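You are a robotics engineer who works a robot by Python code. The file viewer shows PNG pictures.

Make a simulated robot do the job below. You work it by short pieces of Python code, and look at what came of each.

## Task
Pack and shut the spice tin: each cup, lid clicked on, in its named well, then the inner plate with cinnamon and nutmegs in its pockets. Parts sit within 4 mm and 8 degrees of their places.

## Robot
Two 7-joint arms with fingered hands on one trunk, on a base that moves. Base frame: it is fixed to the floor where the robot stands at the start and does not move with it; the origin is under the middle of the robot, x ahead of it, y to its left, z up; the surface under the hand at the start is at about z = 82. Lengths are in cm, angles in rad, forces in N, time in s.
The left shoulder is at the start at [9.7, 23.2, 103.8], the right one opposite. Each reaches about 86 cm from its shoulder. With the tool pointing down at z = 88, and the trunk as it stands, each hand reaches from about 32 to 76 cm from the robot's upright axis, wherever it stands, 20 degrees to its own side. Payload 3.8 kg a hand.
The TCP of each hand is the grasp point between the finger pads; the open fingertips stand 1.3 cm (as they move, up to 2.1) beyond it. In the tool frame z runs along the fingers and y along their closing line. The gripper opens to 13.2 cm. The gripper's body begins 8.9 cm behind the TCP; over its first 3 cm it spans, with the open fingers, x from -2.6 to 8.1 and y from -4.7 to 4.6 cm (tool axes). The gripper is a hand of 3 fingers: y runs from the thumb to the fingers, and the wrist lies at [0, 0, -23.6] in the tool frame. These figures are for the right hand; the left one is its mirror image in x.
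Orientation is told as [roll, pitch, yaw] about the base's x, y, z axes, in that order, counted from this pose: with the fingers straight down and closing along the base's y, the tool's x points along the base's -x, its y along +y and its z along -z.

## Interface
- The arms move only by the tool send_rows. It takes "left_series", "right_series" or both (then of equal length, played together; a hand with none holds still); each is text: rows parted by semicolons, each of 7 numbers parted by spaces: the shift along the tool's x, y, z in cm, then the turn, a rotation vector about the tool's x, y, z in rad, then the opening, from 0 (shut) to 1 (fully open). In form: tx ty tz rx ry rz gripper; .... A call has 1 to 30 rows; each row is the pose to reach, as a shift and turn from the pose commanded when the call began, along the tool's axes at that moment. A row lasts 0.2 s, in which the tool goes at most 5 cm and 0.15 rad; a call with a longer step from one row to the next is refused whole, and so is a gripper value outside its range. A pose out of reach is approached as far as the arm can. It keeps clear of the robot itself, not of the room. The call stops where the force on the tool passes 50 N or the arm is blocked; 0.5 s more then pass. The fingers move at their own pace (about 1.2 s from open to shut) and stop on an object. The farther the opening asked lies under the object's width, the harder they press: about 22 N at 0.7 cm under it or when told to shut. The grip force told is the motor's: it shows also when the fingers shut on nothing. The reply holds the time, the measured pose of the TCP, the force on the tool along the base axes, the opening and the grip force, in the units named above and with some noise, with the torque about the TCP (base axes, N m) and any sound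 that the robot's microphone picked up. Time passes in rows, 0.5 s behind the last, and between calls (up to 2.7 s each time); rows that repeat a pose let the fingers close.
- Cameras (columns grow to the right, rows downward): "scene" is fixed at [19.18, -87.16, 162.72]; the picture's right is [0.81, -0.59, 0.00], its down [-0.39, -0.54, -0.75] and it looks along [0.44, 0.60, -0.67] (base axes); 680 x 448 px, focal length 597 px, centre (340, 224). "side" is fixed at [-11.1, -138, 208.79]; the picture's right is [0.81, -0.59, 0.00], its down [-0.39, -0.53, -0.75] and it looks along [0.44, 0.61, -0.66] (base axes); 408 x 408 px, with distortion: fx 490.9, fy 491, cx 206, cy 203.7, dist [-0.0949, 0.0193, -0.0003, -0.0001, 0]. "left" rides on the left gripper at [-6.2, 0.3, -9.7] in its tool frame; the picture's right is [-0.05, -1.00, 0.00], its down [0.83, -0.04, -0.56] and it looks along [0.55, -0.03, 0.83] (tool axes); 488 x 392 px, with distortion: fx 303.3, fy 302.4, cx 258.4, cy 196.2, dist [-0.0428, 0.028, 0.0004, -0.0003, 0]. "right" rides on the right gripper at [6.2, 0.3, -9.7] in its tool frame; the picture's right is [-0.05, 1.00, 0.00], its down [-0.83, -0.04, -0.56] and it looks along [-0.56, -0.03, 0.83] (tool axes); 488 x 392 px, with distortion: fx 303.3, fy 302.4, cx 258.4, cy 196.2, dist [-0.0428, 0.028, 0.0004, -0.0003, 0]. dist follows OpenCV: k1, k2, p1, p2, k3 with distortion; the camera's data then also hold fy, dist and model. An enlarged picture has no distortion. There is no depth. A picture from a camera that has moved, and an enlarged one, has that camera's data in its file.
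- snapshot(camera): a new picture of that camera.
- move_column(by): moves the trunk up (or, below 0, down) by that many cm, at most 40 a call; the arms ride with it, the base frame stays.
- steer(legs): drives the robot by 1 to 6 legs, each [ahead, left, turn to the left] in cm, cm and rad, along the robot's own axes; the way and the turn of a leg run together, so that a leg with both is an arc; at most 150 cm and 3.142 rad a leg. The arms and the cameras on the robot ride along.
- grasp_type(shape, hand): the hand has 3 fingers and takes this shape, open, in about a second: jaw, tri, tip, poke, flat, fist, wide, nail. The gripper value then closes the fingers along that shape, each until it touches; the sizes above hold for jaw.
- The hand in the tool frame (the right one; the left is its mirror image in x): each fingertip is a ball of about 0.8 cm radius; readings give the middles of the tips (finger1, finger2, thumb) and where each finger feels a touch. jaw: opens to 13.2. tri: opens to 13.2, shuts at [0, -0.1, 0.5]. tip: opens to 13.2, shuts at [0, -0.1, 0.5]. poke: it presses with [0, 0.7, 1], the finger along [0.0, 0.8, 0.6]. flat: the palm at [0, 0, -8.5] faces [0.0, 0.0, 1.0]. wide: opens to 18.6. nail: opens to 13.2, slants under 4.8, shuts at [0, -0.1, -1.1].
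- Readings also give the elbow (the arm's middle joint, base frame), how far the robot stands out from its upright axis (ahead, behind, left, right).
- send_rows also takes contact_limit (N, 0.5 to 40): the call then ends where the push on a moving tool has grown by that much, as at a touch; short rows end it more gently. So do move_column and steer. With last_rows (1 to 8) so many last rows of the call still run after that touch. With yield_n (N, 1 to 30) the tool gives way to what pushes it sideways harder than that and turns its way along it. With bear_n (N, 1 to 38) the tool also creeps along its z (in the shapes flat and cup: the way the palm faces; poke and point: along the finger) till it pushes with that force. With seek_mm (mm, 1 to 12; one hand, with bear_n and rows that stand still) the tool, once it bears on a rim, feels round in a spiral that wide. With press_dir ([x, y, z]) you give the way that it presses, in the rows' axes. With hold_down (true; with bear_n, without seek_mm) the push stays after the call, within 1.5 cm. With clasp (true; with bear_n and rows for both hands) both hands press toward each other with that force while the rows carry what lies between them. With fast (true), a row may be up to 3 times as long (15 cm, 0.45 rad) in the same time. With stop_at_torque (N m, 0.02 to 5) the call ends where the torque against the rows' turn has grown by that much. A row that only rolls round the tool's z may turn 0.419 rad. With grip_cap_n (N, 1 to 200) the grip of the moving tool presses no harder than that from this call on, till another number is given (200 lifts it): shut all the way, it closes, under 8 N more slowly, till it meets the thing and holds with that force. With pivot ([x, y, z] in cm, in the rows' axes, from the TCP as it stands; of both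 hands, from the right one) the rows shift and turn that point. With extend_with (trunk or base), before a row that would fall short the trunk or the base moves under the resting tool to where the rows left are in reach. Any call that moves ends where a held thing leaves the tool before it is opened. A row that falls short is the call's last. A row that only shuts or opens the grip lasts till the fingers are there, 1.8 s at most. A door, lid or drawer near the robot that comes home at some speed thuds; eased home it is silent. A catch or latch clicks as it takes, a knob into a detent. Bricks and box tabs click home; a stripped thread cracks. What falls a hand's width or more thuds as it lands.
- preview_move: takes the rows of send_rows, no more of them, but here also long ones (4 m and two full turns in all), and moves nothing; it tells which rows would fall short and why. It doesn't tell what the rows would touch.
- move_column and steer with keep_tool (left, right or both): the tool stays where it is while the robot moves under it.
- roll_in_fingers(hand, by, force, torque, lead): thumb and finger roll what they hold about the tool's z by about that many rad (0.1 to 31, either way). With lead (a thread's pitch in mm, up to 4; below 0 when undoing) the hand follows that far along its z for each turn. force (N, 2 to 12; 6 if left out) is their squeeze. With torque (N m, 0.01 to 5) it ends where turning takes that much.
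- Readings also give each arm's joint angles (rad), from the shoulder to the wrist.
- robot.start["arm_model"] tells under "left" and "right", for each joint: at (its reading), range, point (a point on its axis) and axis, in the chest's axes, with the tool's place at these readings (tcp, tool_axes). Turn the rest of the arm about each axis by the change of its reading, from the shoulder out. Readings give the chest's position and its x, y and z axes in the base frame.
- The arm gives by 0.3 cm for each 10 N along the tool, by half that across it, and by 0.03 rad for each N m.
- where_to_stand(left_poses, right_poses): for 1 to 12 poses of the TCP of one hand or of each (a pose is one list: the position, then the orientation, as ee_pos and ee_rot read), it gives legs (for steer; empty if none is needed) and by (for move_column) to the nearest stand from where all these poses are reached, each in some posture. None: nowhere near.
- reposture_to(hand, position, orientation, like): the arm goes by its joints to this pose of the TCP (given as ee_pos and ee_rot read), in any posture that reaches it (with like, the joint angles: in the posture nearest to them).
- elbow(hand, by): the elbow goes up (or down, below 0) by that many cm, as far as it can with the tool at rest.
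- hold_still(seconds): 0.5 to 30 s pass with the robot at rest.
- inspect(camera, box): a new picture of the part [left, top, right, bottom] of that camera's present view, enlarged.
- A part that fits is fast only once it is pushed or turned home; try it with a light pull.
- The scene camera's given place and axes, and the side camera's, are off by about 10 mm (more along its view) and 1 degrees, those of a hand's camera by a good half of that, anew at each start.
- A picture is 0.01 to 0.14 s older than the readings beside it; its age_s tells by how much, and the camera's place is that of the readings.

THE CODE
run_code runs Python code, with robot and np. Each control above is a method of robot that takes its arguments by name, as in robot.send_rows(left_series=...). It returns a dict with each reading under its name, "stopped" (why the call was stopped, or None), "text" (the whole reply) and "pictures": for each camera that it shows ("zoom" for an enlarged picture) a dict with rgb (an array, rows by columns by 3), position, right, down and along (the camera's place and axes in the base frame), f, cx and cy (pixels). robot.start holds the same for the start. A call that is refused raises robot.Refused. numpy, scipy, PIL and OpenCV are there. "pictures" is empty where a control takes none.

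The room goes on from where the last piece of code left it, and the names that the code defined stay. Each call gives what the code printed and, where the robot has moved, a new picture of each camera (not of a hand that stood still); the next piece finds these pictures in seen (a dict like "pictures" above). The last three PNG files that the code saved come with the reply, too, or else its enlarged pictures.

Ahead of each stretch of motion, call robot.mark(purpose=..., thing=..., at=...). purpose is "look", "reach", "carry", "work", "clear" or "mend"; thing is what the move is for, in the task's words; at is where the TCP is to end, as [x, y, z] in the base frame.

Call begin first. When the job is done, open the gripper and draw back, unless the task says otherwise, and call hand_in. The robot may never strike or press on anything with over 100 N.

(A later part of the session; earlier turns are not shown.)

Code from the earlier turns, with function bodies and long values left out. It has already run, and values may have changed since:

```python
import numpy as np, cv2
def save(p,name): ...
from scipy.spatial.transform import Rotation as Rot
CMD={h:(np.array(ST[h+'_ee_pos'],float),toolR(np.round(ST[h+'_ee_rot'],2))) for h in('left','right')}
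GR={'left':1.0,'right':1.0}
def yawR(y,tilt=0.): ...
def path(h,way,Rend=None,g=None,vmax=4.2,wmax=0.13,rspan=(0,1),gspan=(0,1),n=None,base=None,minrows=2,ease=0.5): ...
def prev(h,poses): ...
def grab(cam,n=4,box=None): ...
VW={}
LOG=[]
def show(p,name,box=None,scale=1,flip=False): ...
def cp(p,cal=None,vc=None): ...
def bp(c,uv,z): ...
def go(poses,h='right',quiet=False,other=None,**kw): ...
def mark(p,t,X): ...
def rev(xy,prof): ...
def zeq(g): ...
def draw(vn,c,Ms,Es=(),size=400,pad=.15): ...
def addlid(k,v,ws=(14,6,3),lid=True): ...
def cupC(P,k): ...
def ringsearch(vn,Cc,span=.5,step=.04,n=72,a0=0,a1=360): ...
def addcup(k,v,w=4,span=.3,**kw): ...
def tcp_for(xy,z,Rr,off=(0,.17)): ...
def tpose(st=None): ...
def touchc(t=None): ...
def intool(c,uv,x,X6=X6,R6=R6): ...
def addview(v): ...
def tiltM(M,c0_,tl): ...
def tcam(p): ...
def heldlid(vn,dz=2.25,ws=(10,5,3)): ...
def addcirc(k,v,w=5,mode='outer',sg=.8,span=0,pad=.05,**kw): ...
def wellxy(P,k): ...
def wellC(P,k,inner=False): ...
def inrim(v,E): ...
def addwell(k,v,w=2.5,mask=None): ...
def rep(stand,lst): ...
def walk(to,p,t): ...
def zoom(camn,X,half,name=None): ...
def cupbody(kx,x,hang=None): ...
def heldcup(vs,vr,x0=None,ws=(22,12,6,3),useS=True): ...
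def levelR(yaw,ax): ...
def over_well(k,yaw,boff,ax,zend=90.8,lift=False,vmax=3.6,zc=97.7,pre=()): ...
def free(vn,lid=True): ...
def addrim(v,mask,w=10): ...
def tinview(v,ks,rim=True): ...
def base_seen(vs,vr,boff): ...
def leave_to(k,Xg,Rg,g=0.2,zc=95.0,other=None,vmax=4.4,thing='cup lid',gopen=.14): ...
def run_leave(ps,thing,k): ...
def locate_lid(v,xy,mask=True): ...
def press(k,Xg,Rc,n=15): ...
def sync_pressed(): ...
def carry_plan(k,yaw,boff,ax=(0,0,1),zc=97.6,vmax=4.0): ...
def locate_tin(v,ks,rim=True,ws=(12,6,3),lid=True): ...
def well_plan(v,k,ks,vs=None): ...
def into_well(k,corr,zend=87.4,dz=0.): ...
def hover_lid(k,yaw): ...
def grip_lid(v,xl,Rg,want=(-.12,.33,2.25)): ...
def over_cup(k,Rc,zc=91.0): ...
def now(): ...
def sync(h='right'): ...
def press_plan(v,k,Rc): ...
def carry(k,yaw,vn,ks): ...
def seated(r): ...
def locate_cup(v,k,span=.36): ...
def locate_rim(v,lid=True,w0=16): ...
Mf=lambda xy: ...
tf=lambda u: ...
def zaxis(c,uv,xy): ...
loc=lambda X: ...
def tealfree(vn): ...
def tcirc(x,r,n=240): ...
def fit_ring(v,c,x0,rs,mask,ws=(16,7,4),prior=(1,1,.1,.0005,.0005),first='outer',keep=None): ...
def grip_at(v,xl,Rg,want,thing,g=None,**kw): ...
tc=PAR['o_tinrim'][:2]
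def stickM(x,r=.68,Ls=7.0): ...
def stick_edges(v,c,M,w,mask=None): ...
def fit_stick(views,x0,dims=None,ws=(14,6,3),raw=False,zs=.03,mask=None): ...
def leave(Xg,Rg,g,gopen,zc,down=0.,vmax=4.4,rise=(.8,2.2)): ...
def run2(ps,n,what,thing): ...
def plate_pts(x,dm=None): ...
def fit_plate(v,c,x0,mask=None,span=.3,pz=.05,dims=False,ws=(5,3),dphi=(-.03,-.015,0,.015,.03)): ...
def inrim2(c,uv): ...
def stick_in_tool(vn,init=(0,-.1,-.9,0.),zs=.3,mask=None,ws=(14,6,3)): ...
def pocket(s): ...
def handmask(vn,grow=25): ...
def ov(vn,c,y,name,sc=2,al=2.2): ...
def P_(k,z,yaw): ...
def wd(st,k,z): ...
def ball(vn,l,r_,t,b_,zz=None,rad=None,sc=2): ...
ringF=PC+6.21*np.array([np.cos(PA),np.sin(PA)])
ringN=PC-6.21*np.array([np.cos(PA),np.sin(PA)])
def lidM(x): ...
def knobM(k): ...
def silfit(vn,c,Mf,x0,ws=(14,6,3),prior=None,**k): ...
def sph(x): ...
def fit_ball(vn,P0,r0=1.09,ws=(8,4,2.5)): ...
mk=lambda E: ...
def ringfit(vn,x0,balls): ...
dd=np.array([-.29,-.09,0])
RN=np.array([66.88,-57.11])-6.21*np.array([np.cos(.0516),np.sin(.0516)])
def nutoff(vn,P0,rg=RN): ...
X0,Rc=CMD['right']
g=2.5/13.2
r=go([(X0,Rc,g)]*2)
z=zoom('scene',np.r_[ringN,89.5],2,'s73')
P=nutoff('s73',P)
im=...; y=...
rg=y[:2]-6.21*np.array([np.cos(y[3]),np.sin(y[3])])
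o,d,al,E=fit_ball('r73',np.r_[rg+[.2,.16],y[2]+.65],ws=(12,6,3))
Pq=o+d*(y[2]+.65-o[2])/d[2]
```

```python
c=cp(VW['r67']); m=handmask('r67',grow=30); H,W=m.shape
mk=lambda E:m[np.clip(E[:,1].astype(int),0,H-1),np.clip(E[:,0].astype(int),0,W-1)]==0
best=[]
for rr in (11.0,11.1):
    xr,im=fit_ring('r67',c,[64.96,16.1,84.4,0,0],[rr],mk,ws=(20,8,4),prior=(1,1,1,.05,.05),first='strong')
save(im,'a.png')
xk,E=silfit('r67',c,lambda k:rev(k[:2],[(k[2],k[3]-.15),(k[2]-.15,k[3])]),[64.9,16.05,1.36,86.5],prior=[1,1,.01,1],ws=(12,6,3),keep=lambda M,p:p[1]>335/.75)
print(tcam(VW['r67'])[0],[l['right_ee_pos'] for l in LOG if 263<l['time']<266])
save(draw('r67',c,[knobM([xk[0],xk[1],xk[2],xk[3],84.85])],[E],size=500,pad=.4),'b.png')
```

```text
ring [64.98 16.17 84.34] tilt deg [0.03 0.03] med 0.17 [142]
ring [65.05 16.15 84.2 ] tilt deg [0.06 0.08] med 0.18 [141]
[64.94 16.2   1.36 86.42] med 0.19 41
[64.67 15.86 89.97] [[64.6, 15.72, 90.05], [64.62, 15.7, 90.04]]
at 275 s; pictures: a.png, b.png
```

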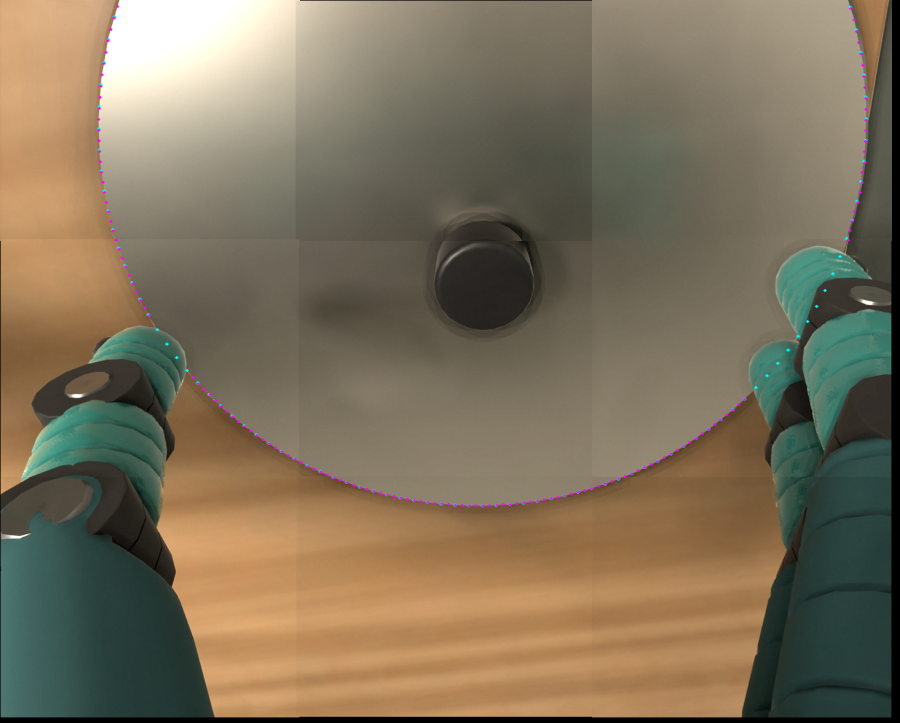

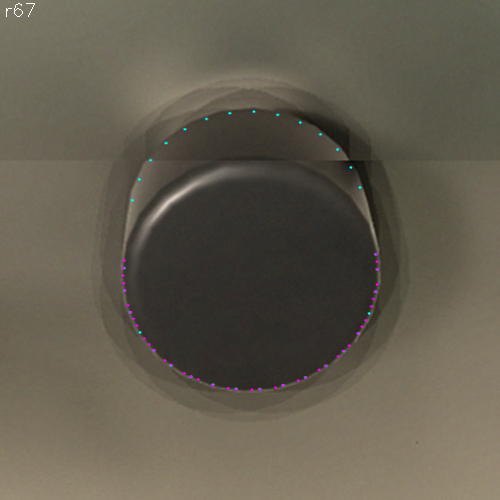

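```python
Rg=yawR(-25); KO=np.array([64.95,16.13]); Xg=np.r_[KO-(Rg@np.array([0,.3,0]))[:2],86.5]
X0,Rc=CMD['right']; go_=3.7/13.2
ps=[(X0,Rc,go_),(X0+[0,0,.25],Rc,go_),(X0+[0,0,1.0],Rc,go_),(X0+[0,0,2.4],Rc,go_)]; X1=ps[-1][0]; GR['right']=go_
d=Xg[:2]-X1[:2]; D_=np.linalg.norm(d); d/=D_
way=[np.r_[X1[:2]+d*2,94.3],np.r_[X1[:2]+d*14,95.2],np.r_[X1[:2]+d*45,94.0],np.r_[Xg[:2]-d*4,90.6],Xg+[0,0,2.0],Xg]
ps+=path('right',way,Rg,g=4.9/13.2,vmax=4.7,base=(X1,Rc),rspan=(.05,.85),gspan=(.15,.6),ease=.55)
print([p[0].round(1).tolist() for p in ps])
r=prev('right',ps)
if 'every row' in r['text']:
    r=run2(ps,5,'nutmeg','outer lid')
    VW['r74']=grab('right',3); show(VW['r74'],'a.png',scale=.75)
    z=zoom('scene',[66.9,-57.2,89],11,'s74'); show(z,'b.png',scale=1.5)
    z=zoom('scene',np.r_[ringN,89.5],2,'s74n'); P=nutoff('s74n',P)
    RF=np.array([66.88,-57.11])+6.21*np.array([np.cos(.0516),np.sin(.0516)])
    z=zoom('scene',np.r_[ringF,89.5],2,'s74f'); Pf=nutoff('s74f',np.r_[73.14,-56.86,89.53],RF)
```

```text
[[60.5, -57.8, 90.3], [60.5, -57.8, 90.6], [60.5, -57.8, 91.3], [60.5, -57.8, 92.7], [60.6, -56.3, 94.1], [60.7, -54.2, 94.6], [60.9, -51.3, 94.9], [61.1, -47.9, 95.1], [61.3, -44.1, 95.2], [61.5, -40.1, 95.2], [61.8, -35.8, 95.1], [62.0, -31.4, 95.0], [62.3, -26.9, 94.8], [62.6, -22.2, 94.5], [62.8, -17.5, 94.3], [63.1, -12.9, 94.0], [63.4, -8.3, 93.7], [63.7, -3.9, 93.3], [63.9, 0.4, 92.8], [64.1, 4.4, 92.2], [64.4, 8.0, 91.5], [64.5, 11.1, 90.8], [64.7, 14.2, 89.8], [64.8, 15.9, 88.5], [64.8, 15.9, 86.5]]
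25 rows: every row is in reach
t 281.0 stopped None | pos [64.88, 15.83, 86.41] rot [-0.001, -0.005, -0.435] F [-0.9, -0.4, 0.3] T [-0.02, 0.02, -0.01] gap 4.82 grip 0.0
   q [2.135, 0.476, -1.182, 0.689, 1.497, -1.705, -0.01] tips [[1.24, 3.24, 0.53], [-1.2, 3.14, 0.54], [-0.01, -3.35, 0.45]]
    {"right joints allow a turn about the tool's z of": [2.967, -2.967], 'stops so far': 1}
s74n [ 60.89 -57.28  89.53] r 1.082 off [0.21 0.15] 0.26
s74f [ 73.14 -56.86  89.53] r 1.08 off [ 0.06 -0.07] 0.09
at 281 s; pictures: scene, right, side, a.png, b.png
```

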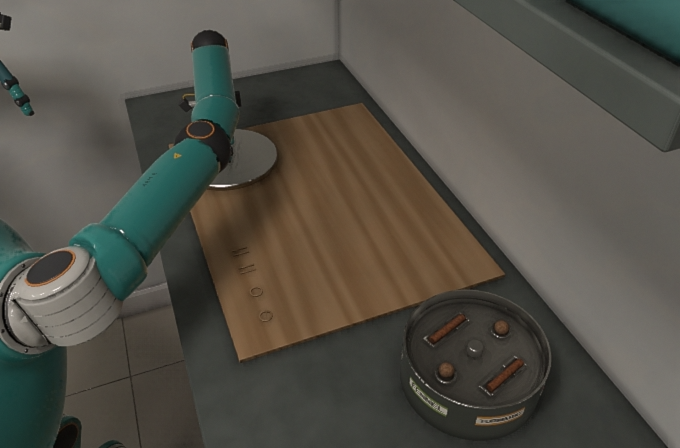

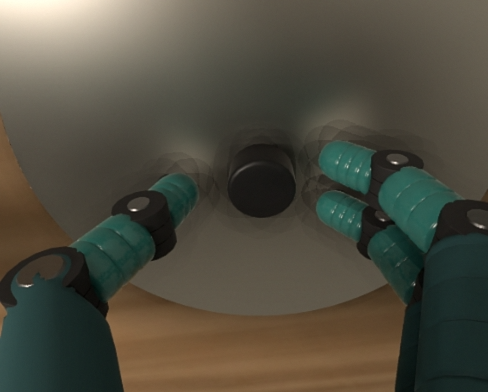

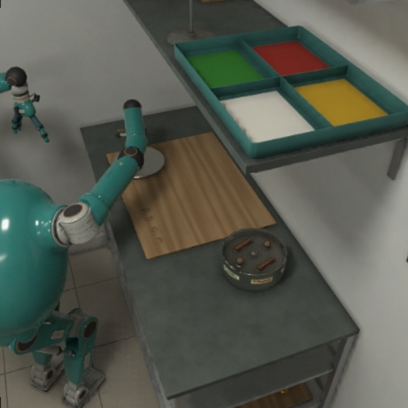

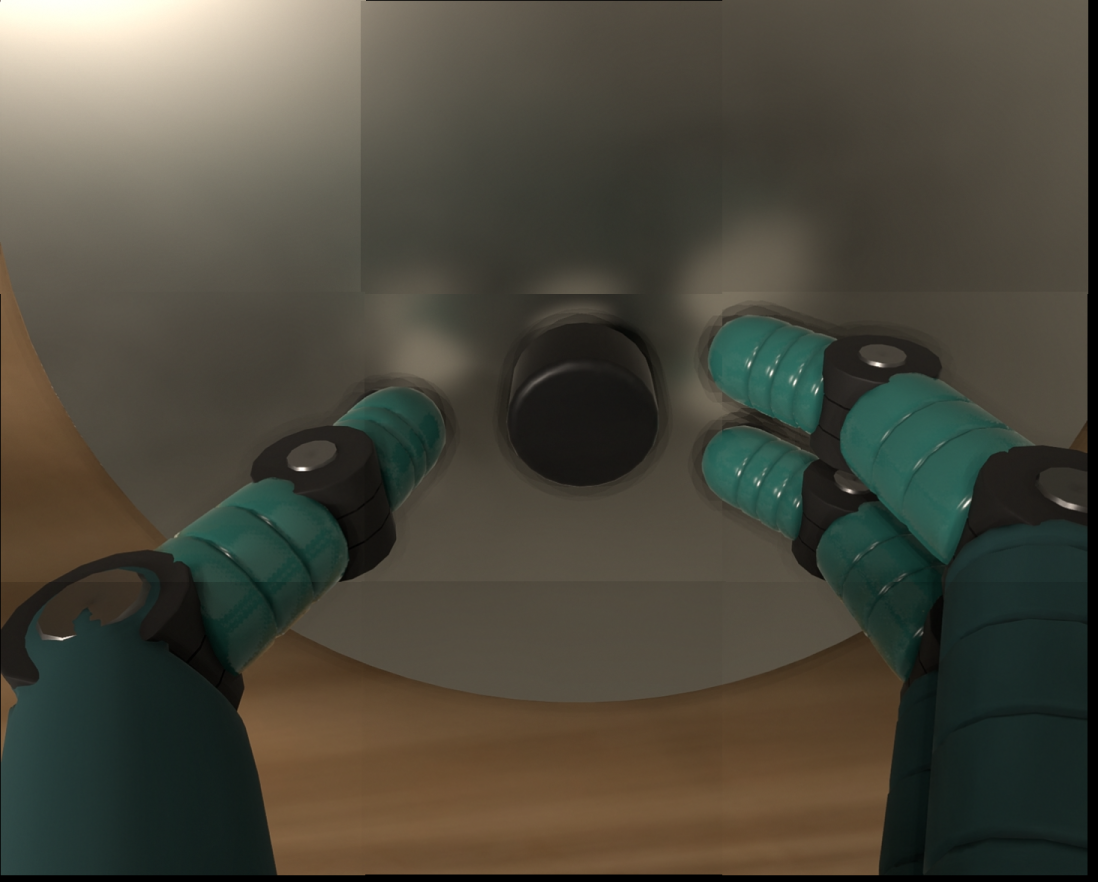

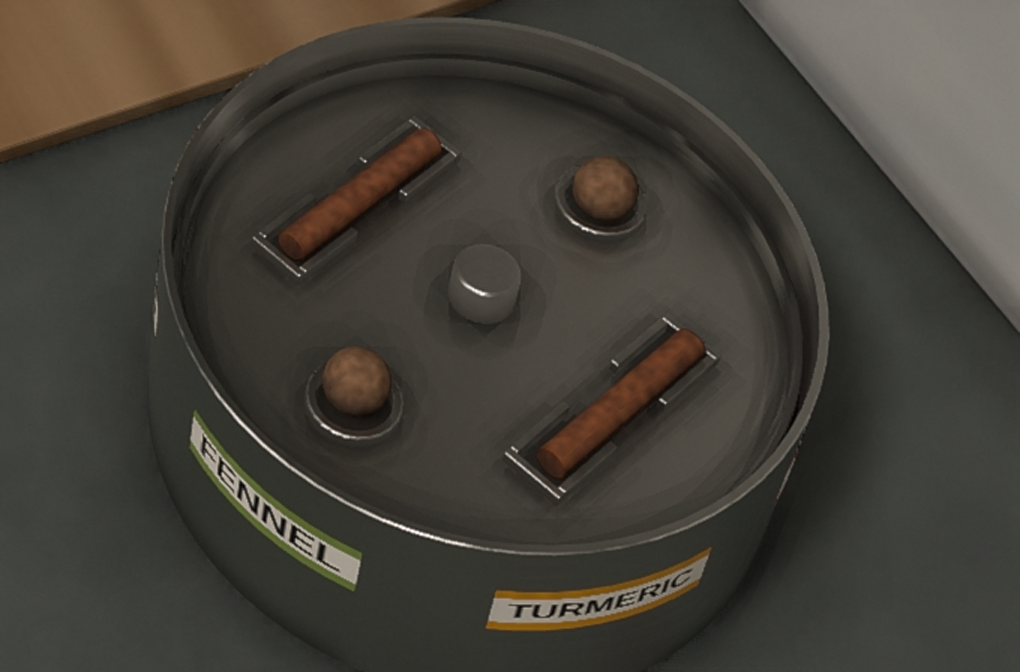

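```python
def lid_in_tool(vn,rel0=(0,.3,2.0),free=True,tilt0=(0,0),ws=(20,8,4),extra=None):
    p=VW[vn]; c=cp(p); Xv,Rv=tcam(p); m=handmask(vn,grow=30); H,W=m.shape
    cv2.fillPoly(m,[np.int32(np.array([[0,560],[150,545],[250,450],[400,420],[400,590],[290,660],[250,720],[300,882],[0,882]])/.75),np.int32(np.array([[760,330],[950,330],[1098,430],[1098,882],[860,882],[870,690],[740,570]])/.75)],1)
    if extra is not None: m|=extra
    mk=lambda E:m[np.clip(E[:,1].astype(int),0,H-1),np.clip(E[:,0].astype(int),0,W-1)]==0
    P0=Xv+Rv@np.array(rel0)
    xr,im=fit_ring(vn,c,[*P0,*tilt0],[11.0],mk,ws=ws,prior=(1,1,1,.05,.05) if free else (1,1,1,.0003,.0003),first='strong')
    n=Rot.from_rotvec([xr[3],xr[4],0]).apply([0,0,1.]); print('  edge centre in tool',Rv.T@(xr[:3]-Xv),'normal in tool',(Rv.T@n).round(3)); return xr,im
xr,im=lid_in_tool('r74',(0,.3,2.1),free=False); save(im,'a.png')
xr2,_=lid_in_tool('r74',(0,.3,2.1),free=True)
c=cp(VW['r74']); Xv,Rv=tcam(VW['r74'])
xk,E=silfit('r74',c,lambda k:rev(k[:2],[(k[2],k[3]-.15),(k[2]-.15,k[3])]),[xr[0],xr[1],1.36,xr[2]+2.1],prior=[1,1,.01,1],ws=(12,6,3),keep=lambda M,p:p[1]>410/.75)
print('knob top in tool',Rv.T@(np.r_[xk[:2],xk[3]]-Xv),Xv)
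```

```text
ring [65.02 16.15 84.41] tilt deg [0. 0.] med 0.09 [77]
  edge centre in tool [0.05 0.23 2.14] normal in tool [-0. -0. -1.]
ring [65.05 16.12 84.41] tilt deg [0.12 0.12] med 0.12 [77]
  edge centre in tool [0.01 0.21 2.15] normal in tool [-0.01 -0.   -1.  ]
[64.99 16.14  1.36 86.5 ] med 0.26 41
knob top in tool [0.07 0.2  0.06] [64.97 15.93 86.56]
at 281 s; pictures: a.png
```

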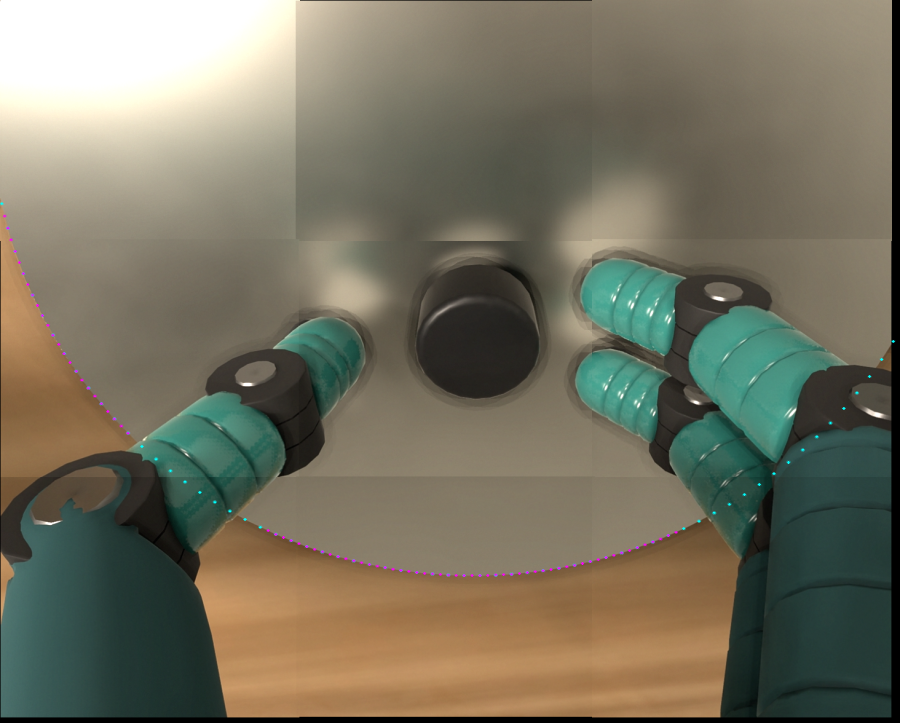

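```python
X0,Rc=CMD['right']; X1=X0+Rc@np.array([.05,-.06,.42]); g=GR['right']
mark('reach','outer lid',X1); r=go([(X0+(X1-X0)*.6,Rc,g*.9),(X1,Rc,g*.8),(X1,Rc,0.0),(X1,Rc,0.0)],grip_cap_n=200); print(r.get('right_touch'),r.get('right_mean force'))
if not r['stopped'] and r['right_finger_gap']>1.2:
    mark('carry','outer lid',X1+[0,0,2.2]); r=go([(X1+[0,0,a],Rc,0.0) for a in (.35,1.1,2.2)]); print(r.get('right_touch'))
VW['r75']=grab('right',3); show(VW['r75'],'a.png',scale=.75)
xr,im=lid_in_tool('r75',(0,.3,1.75),free=True); save(im,'b.png')
z=zoom('scene',[64.6,15.5,87],9,'s75'); ov('s75',cp(z),None,'c.png',sc=1.5,al=1.4)
```

```text
t 283.1 stopped None | pos [64.77, 15.78, 86.03] rot [-0.001, -0.005, -0.435] F [0.8, -0.6, 0.4] T [0.08, -0.01, 0.0] gap 1.87 grip 21.5
   q [2.124, 0.482, -1.182, 0.71, 1.494, -1.698, 0.0] tips [[1.2, 1.72, 0.53], [-1.17, 1.82, 0.43], [-0.04, -1.66, 0.34]]
    {'left_mean force': [0.02, -0.43, 0.12], 'right_mean force': [0.2, -0.3, 0.48], 'right_touch': [[0.75, 1.25, 0.52], [-0.83, 1.33, 0.53], [-0.03, -1.01, 0.39]], "right joints allow a turn about the tool's z of": [2.967, -2.967], 'stops so far': 1}
[[0.75, 1.25, 0.52], [-0.83, 1.33, 0.53], [-0.03, -1.01, 0.39]] [0.2, -0.3, 0.48]
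t 284.2 stopped None | pos [64.68, 15.84, 88.28] rot [-0.001, -0.005, -0.435] F [0.8, 1.1, -2.0] T [-0.02, 0.02, 0.02] gap 1.87 grip 21.9
   q [2.159, 0.48, -1.166, 0.684, 1.497, -1.737, -0.012] tips [[1.2, 1.72, 0.53], [-1.17, 1.82, 0.43], [-0.04, -1.66, 0.34]]
    {'right_touch': [[0.77, 1.28, 0.46], [-0.76, 1.3, 0.5], [0.05, -1.14, 0.44]], "right joints allow a turn about the tool's z of": [2.967, -2.967], 'stops so far': 1}
[[0.77, 1.28, 0.46], [-0.76, 1.3, 0.5], [0.05, -1.14, 0.44]]
ring [64.98 16.04 86.55] tilt deg [-0.15  0.56] med 0.11 [72]
  edge centre in tool [-0.14  0.19  1.73] normal in tool [-0.01  0.01 -1.  ]
at 284 s; pictures: scene, right, side, a.png, b.png, c.png
```

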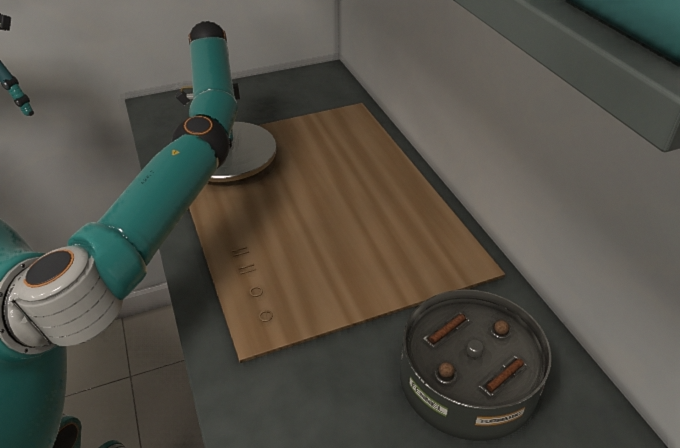

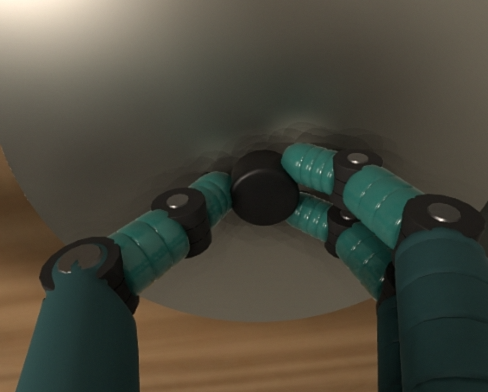

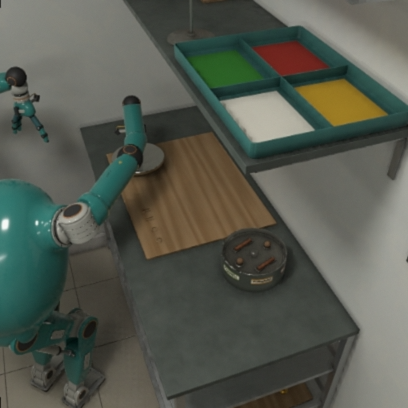

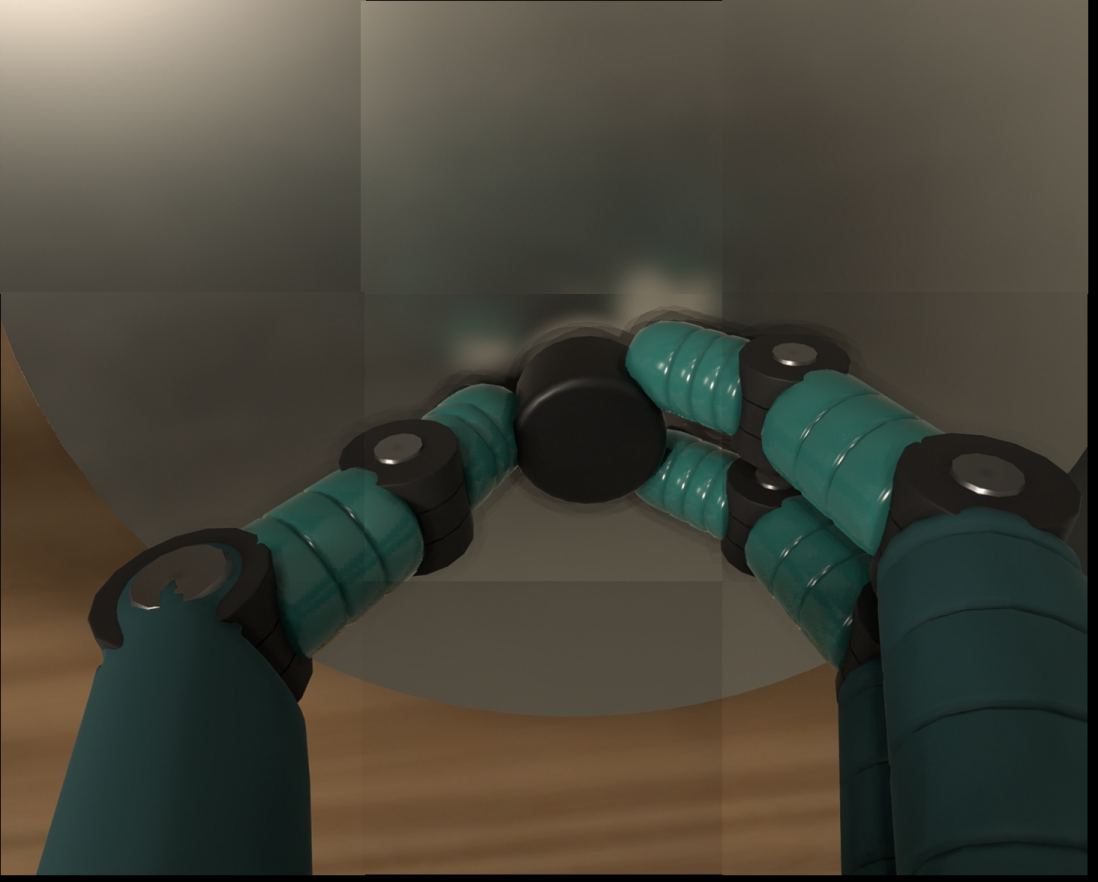

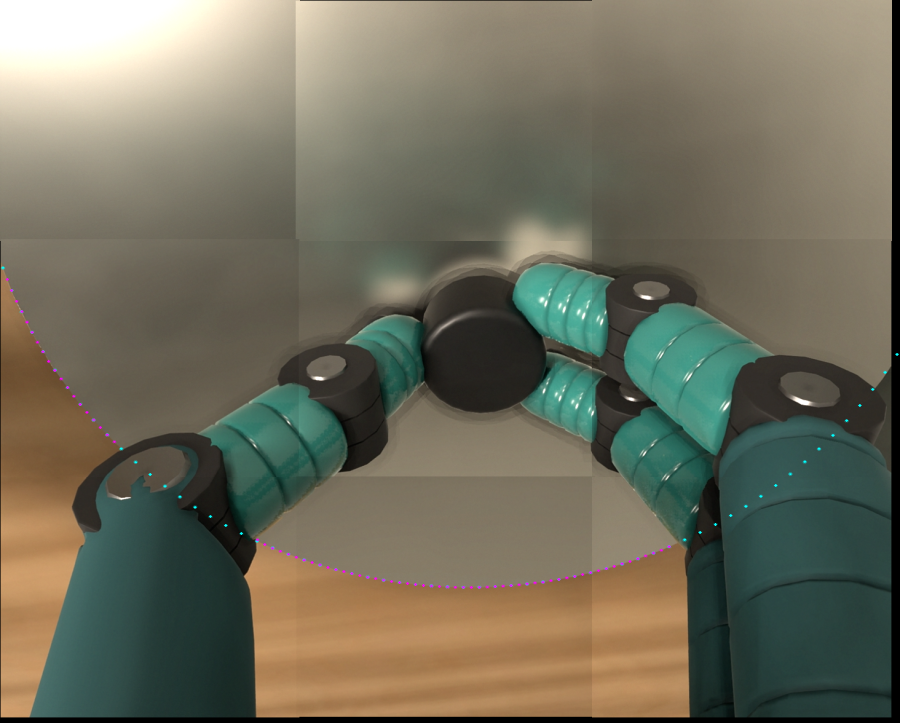

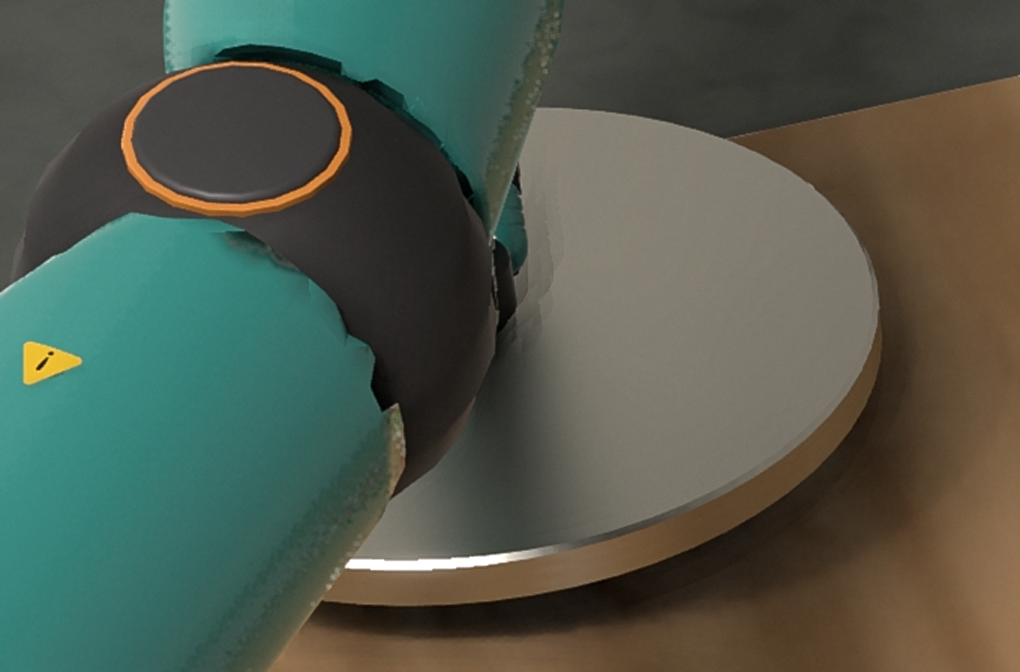

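```python
X0,Rc=CMD['right']; Rg=yawR(-25); relL=np.array([-.05,.22,1.73]); Xg=np.r_[tc-(Rg@relL)[:2],94.9]
d=Xg[:2]-X0[:2]; D_=np.linalg.norm(d); d/=D_
way=[np.r_[X0[:2]+d*6,90.6],np.r_[X0[:2]+d*28,94.8],np.r_[X0[:2]+d*50,96.2],np.r_[Xg[:2]-d*5,95.9],Xg]
ps=path('right',way,Rg,g=0.0,vmax=4.2,ease=.8)
print([p[0].round(1).tolist() for p in ps])
r=prev('right',ps)
if 'every row' in r['text']:
    mark('carry','outer lid',Xg); r=go(ps); print(r.get('right_touch'))
    VW['r76']=grab('right',3); show(VW['r76'],'a.png',scale=.75)
    VW['s76']=grab('scene',5,[385,250,575,448]); show(VW['s76'],'b.png',scale=1)
    z=zoom('side',[66.9,-57.2,89],14,'d76'); show(z,'c.png',scale=2)
```

```text
[[64.8, 15.0, 88.6], [64.8, 13.7, 89.2], [64.9, 12.0, 89.9], [64.9, 9.8, 90.6], [65.0, 7.2, 91.3], [65.1, 4.3, 92.0], [65.1, 1.0, 92.7], [65.2, -2.5, 93.4], [65.3, -6.3, 94.1], [65.4, -10.2, 94.6], [65.6, -14.2, 95.0], [65.7, -18.3, 95.4], [65.8, -22.5, 95.7], [65.9, -26.6, 96.0], [66.0, -30.7, 96.1], [66.1, -34.6, 96.2], [66.2, -38.4, 96.2], [66.3, -42.0, 96.2], [66.4, -45.3, 96.1], [66.5, -48.4, 96.0], [66.5, -51.0, 95.9], [66.6, -53.3, 95.8], [66.7, -55.2, 95.5], [66.7, -56.5, 95.1], [66.7, -57.4, 94.9]]
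25 rows: every row is in reach
t 285.7 stopped stopped in row 6 (right hand): the held thing left the tool; the commanded pose is now the measured one | pos [64.82, 9.04, 90.99] rot [0.0, -0.008, -0.438] F [0.0, 0.2, 0.1] T [-0.01, 0.05, -0.01] gap 0.01 grip 3.6
   q [2.155, 0.759, -1.196, 1.063, 1.609, -1.773, 0.106] tips [[1.22, 0.75, 0.48], [-1.2, 0.86, 0.54], [0.04, -0.83, 0.4]]
    {"right joints allow a turn about the tool's z of": [2.793, -2.967], 'stops so far': 1, 'stopped in row 6 (right hand)': 'the held thing left the tool; the commanded pose is now the measured one'}
None
at 286 s; pictures: scene, right, side, a.png, b.png, c.png
```

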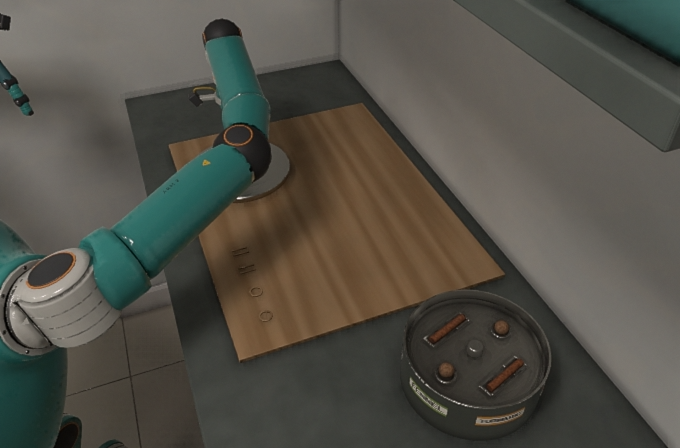

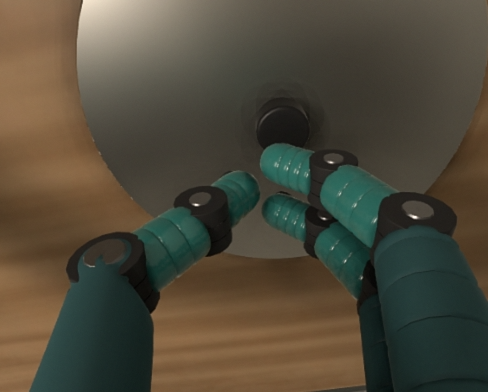

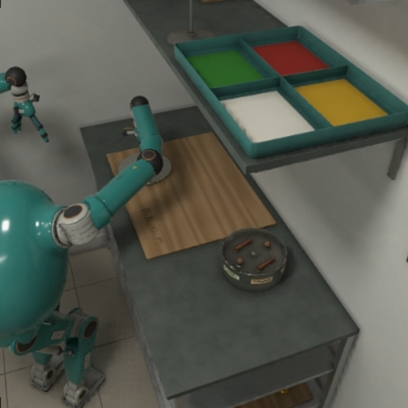

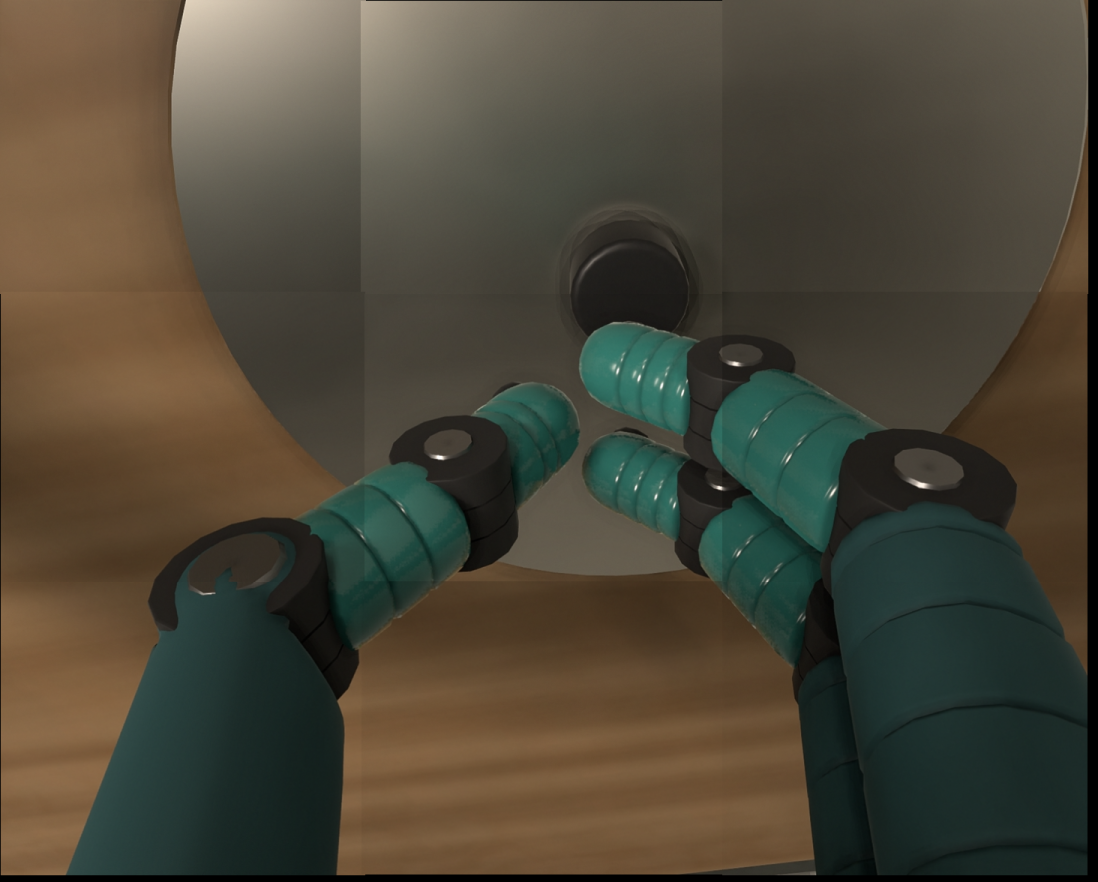

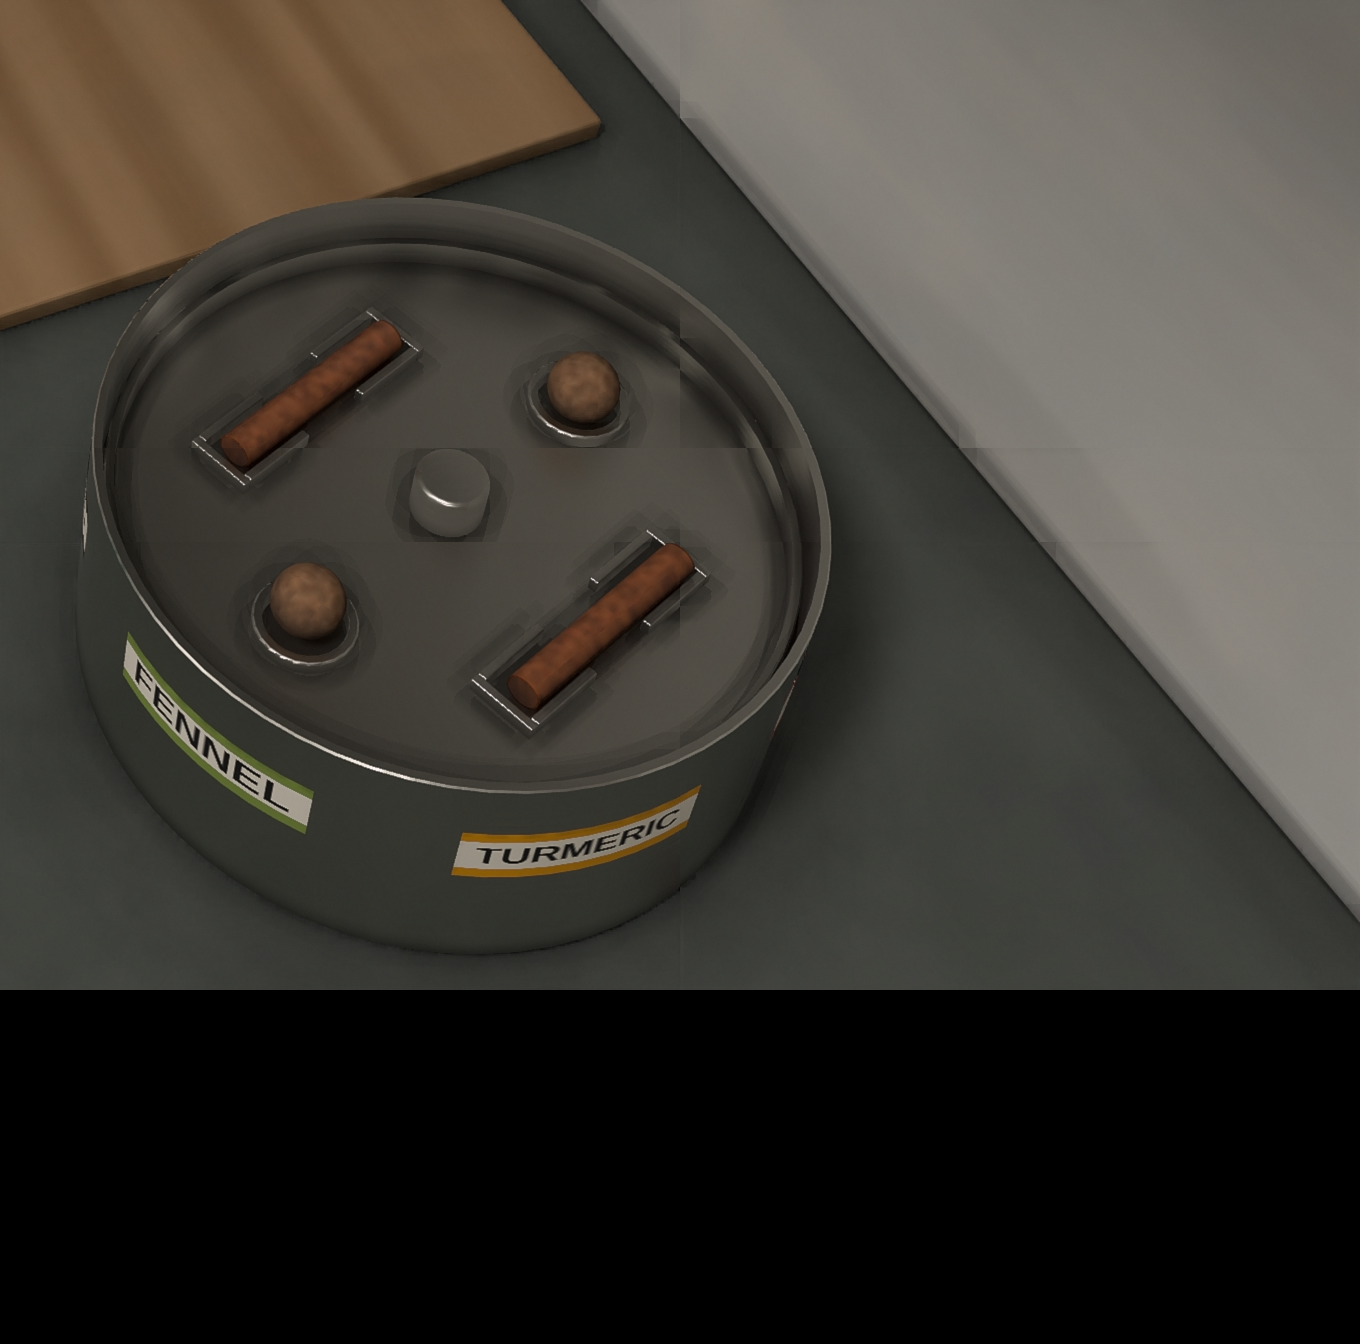

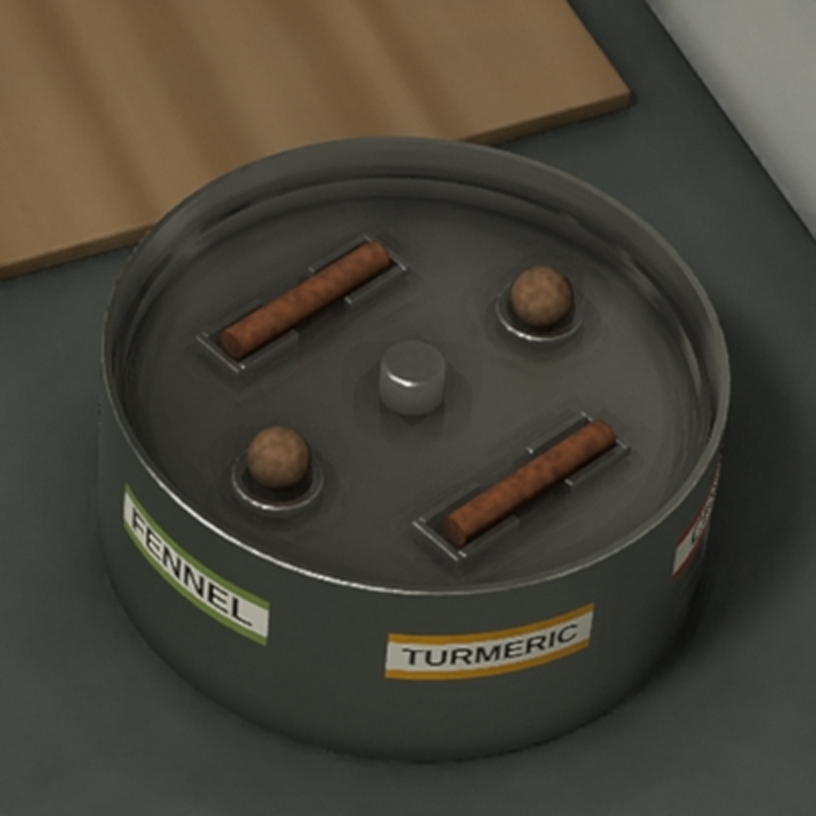

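```python
print(r['text'][:300]); print([k for k in r if 'hear' in k or 'sound' in k])
c=cp(VW['r76']); Xv,Rv=tcam(VW['r76']); q=bp(c,np.array([[630,290]])/.75,86.45)[0]; print(q)
xr,im=lid_in_tool('r76',Rv.T@(np.r_[q[:2],84.36]-Xv),free=True); save(im,'a.png')
xk,E=silfit('r76',c,lambda k:rev(k[:2],[(k[2],k[3]-.15),(k[2]-.15,k[3])]),[xr[0],xr[1],1.36,xr[2]+2.1],prior=[.05,.05,.01,1],ws=(8,5,3),keep=lambda M,p:275/.75<p[1]<318/.75)
print(Xv,now()[0],CMD['right'][0],GR)
z=zoom('right',np.r_[xk[:2],85.5],2.5,'r76z'); ov('r76z',cp(z),None,'b.png',al=2.5)
```

```text
time: 285.7
left_ee_pos: [26.5, 26.55, 107.47]
left_ee_rot: [0.0, 0.001, 0.451]
left_ft_force: [0.2, 0.1, -0.5]
left_wrist_torque: [0.01, 0.0, -0.01]
left_finger_gap: 13.2
left_grip_force: 0.1
left_shape: jaw
left_fingertips: [[-1.11, 7.39, 0.51], [1.21, 7.4, 0.45], [0.02, -7.57, 0.37]]
left_joint a
[]
[64.71 10.95 86.45]
ring [64.93 10.95 84.45] tilt deg [-0.6   0.17] med 0.18 [82]
  edge centre in tool [0.74 1.5  6.6 ] normal in tool [-0.01  0.01 -1.  ]
[64.87 10.86  1.36 86.5 ] med 0.25 17
[64.93  9.29 91.05] [64.87  9.17 91.02] [64.87  9.17 91.02] {'left': np.float64(1.0), 'right': np.float64(0.0)}
at 286 s; pictures: a.png, b.png
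```

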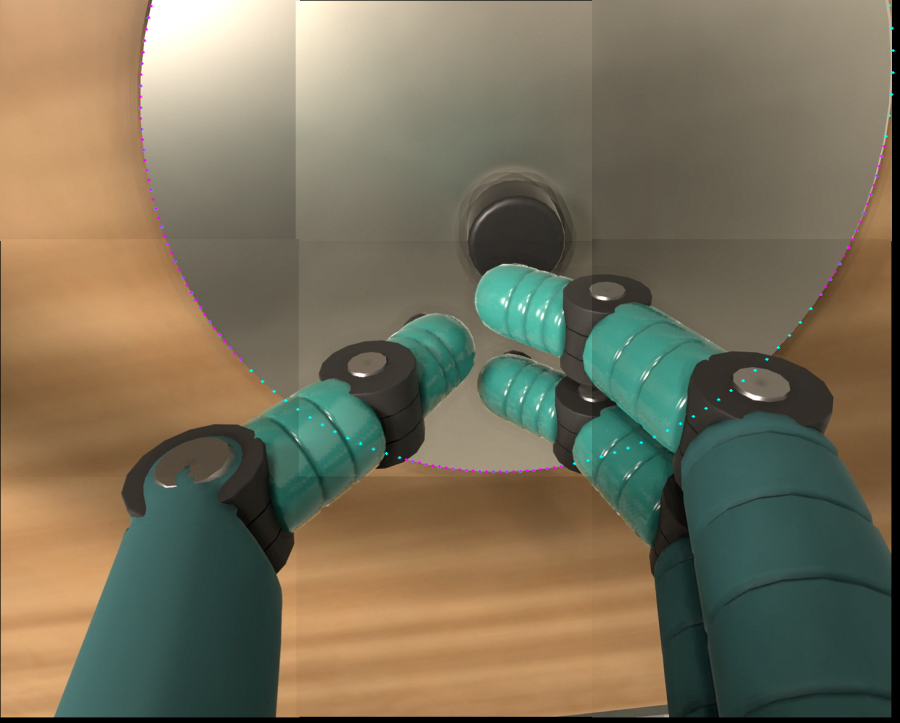

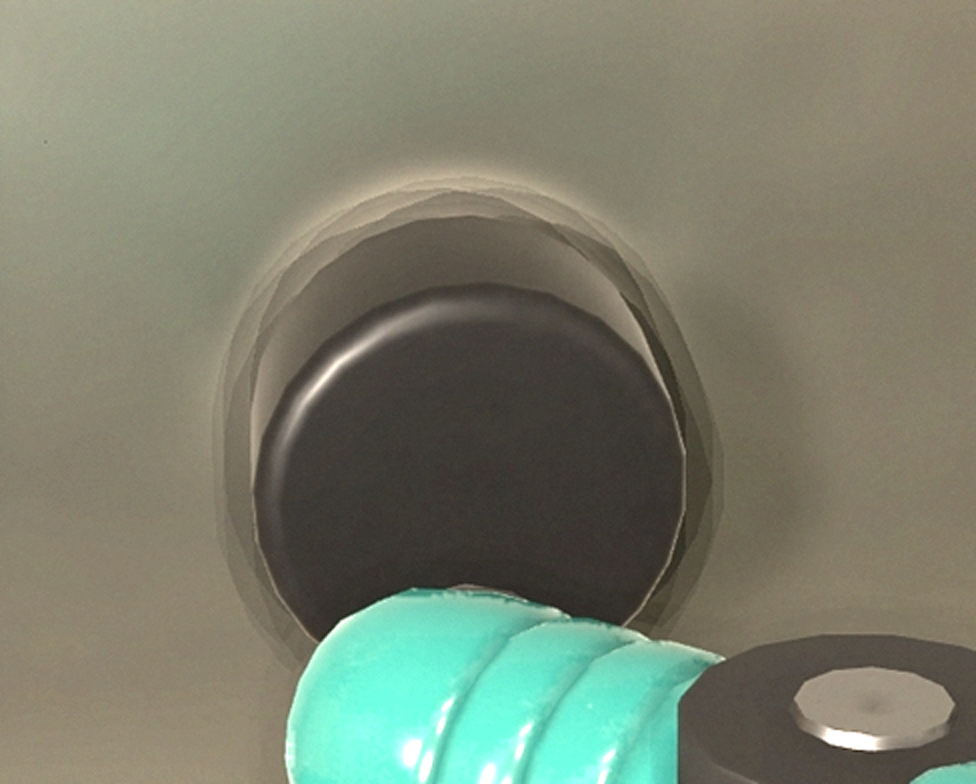

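```python
X0,Rc=CMD['right']; Rg=yawR(-25); g=4.9/13.2
Xg=X0+(np.array([64.88,10.9,86.45])-Xv)-Rg@np.array([0,.27,0.0]); print(Xg)
ps=path('right',[Xg+[0,-.35,3.2],Xg+[0,0,1.8],Xg],Rg,g=g,vmax=1.3,gspan=(0,.35),ease=.9)
print([(p[0].round(1).tolist(),round(p[2],2)) for p in ps])
mark('mend','outer lid',Xg); r=go(ps)
VW['r77']=grab('right',3); show(VW['r77'],'a.png',scale=.75)
xr,im=lid_in_tool('r77',(0,.27,2.1),free=False)
c=cp(VW['r77']); Xv,Rv=tcam(VW['r77'])
xk,E=silfit('r77',c,lambda k:rev(k[:2],[(k[2],k[3]-.15),(k[2]-.15,k[3])]),[xr[0],xr[1],1.36,xr[2]+2.1],prior=[1,1,.01,1],ws=(12,6,3),keep=lambda M,p:p[1]>410/.75)
print('knob top in tool',Rv.T@(np.r_[xk[:2],xk[3]]-Xv),Xv)
```

```text
[64.71 10.53 86.42]
[([64.8, 9.5, 90.7], np.float64(0.09)), ([64.7, 10.0, 90.0], np.float64(0.28)), ([64.7, 10.4, 88.9], np.float64(0.37)), ([64.7, 10.5, 87.8], np.float64(0.37)), ([64.7, 10.5, 86.8], np.float64(0.37)), ([64.7, 10.5, 86.4], np.float64(0.37))]
t 287.3 stopped None | pos [64.8, 10.44, 86.31] rot [0.003, 0.001, -0.433] F [-0.3, 0.6, 0.1] T [0.0, 0.03, -0.02] gap 4.87 grip 0.1
   q [2.086, 0.716, -1.201, 1.051, 1.571, -1.703, 0.113] tips [[1.11, 3.32, 0.47], [-1.25, 3.2, 0.55], [-0.04, -3.39, 0.39]]
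    {"right joints allow a turn about the tool's z of": [2.793, -2.967], 'stops so far': 1}
ring [64.91 10.84 84.34] tilt deg [0. 0.] med 0.12 [78]
  edge centre in tool [-0.05  0.32  2.  ] normal in tool [ 0.  0. -1.]
[64.85 10.88  1.36 86.46] med 0.3 45
knob top in tool [ 0.03  0.34 -0.13] [64.73 10.56 86.33]
at 287 s; pictures: scene, right, side, a.png
```

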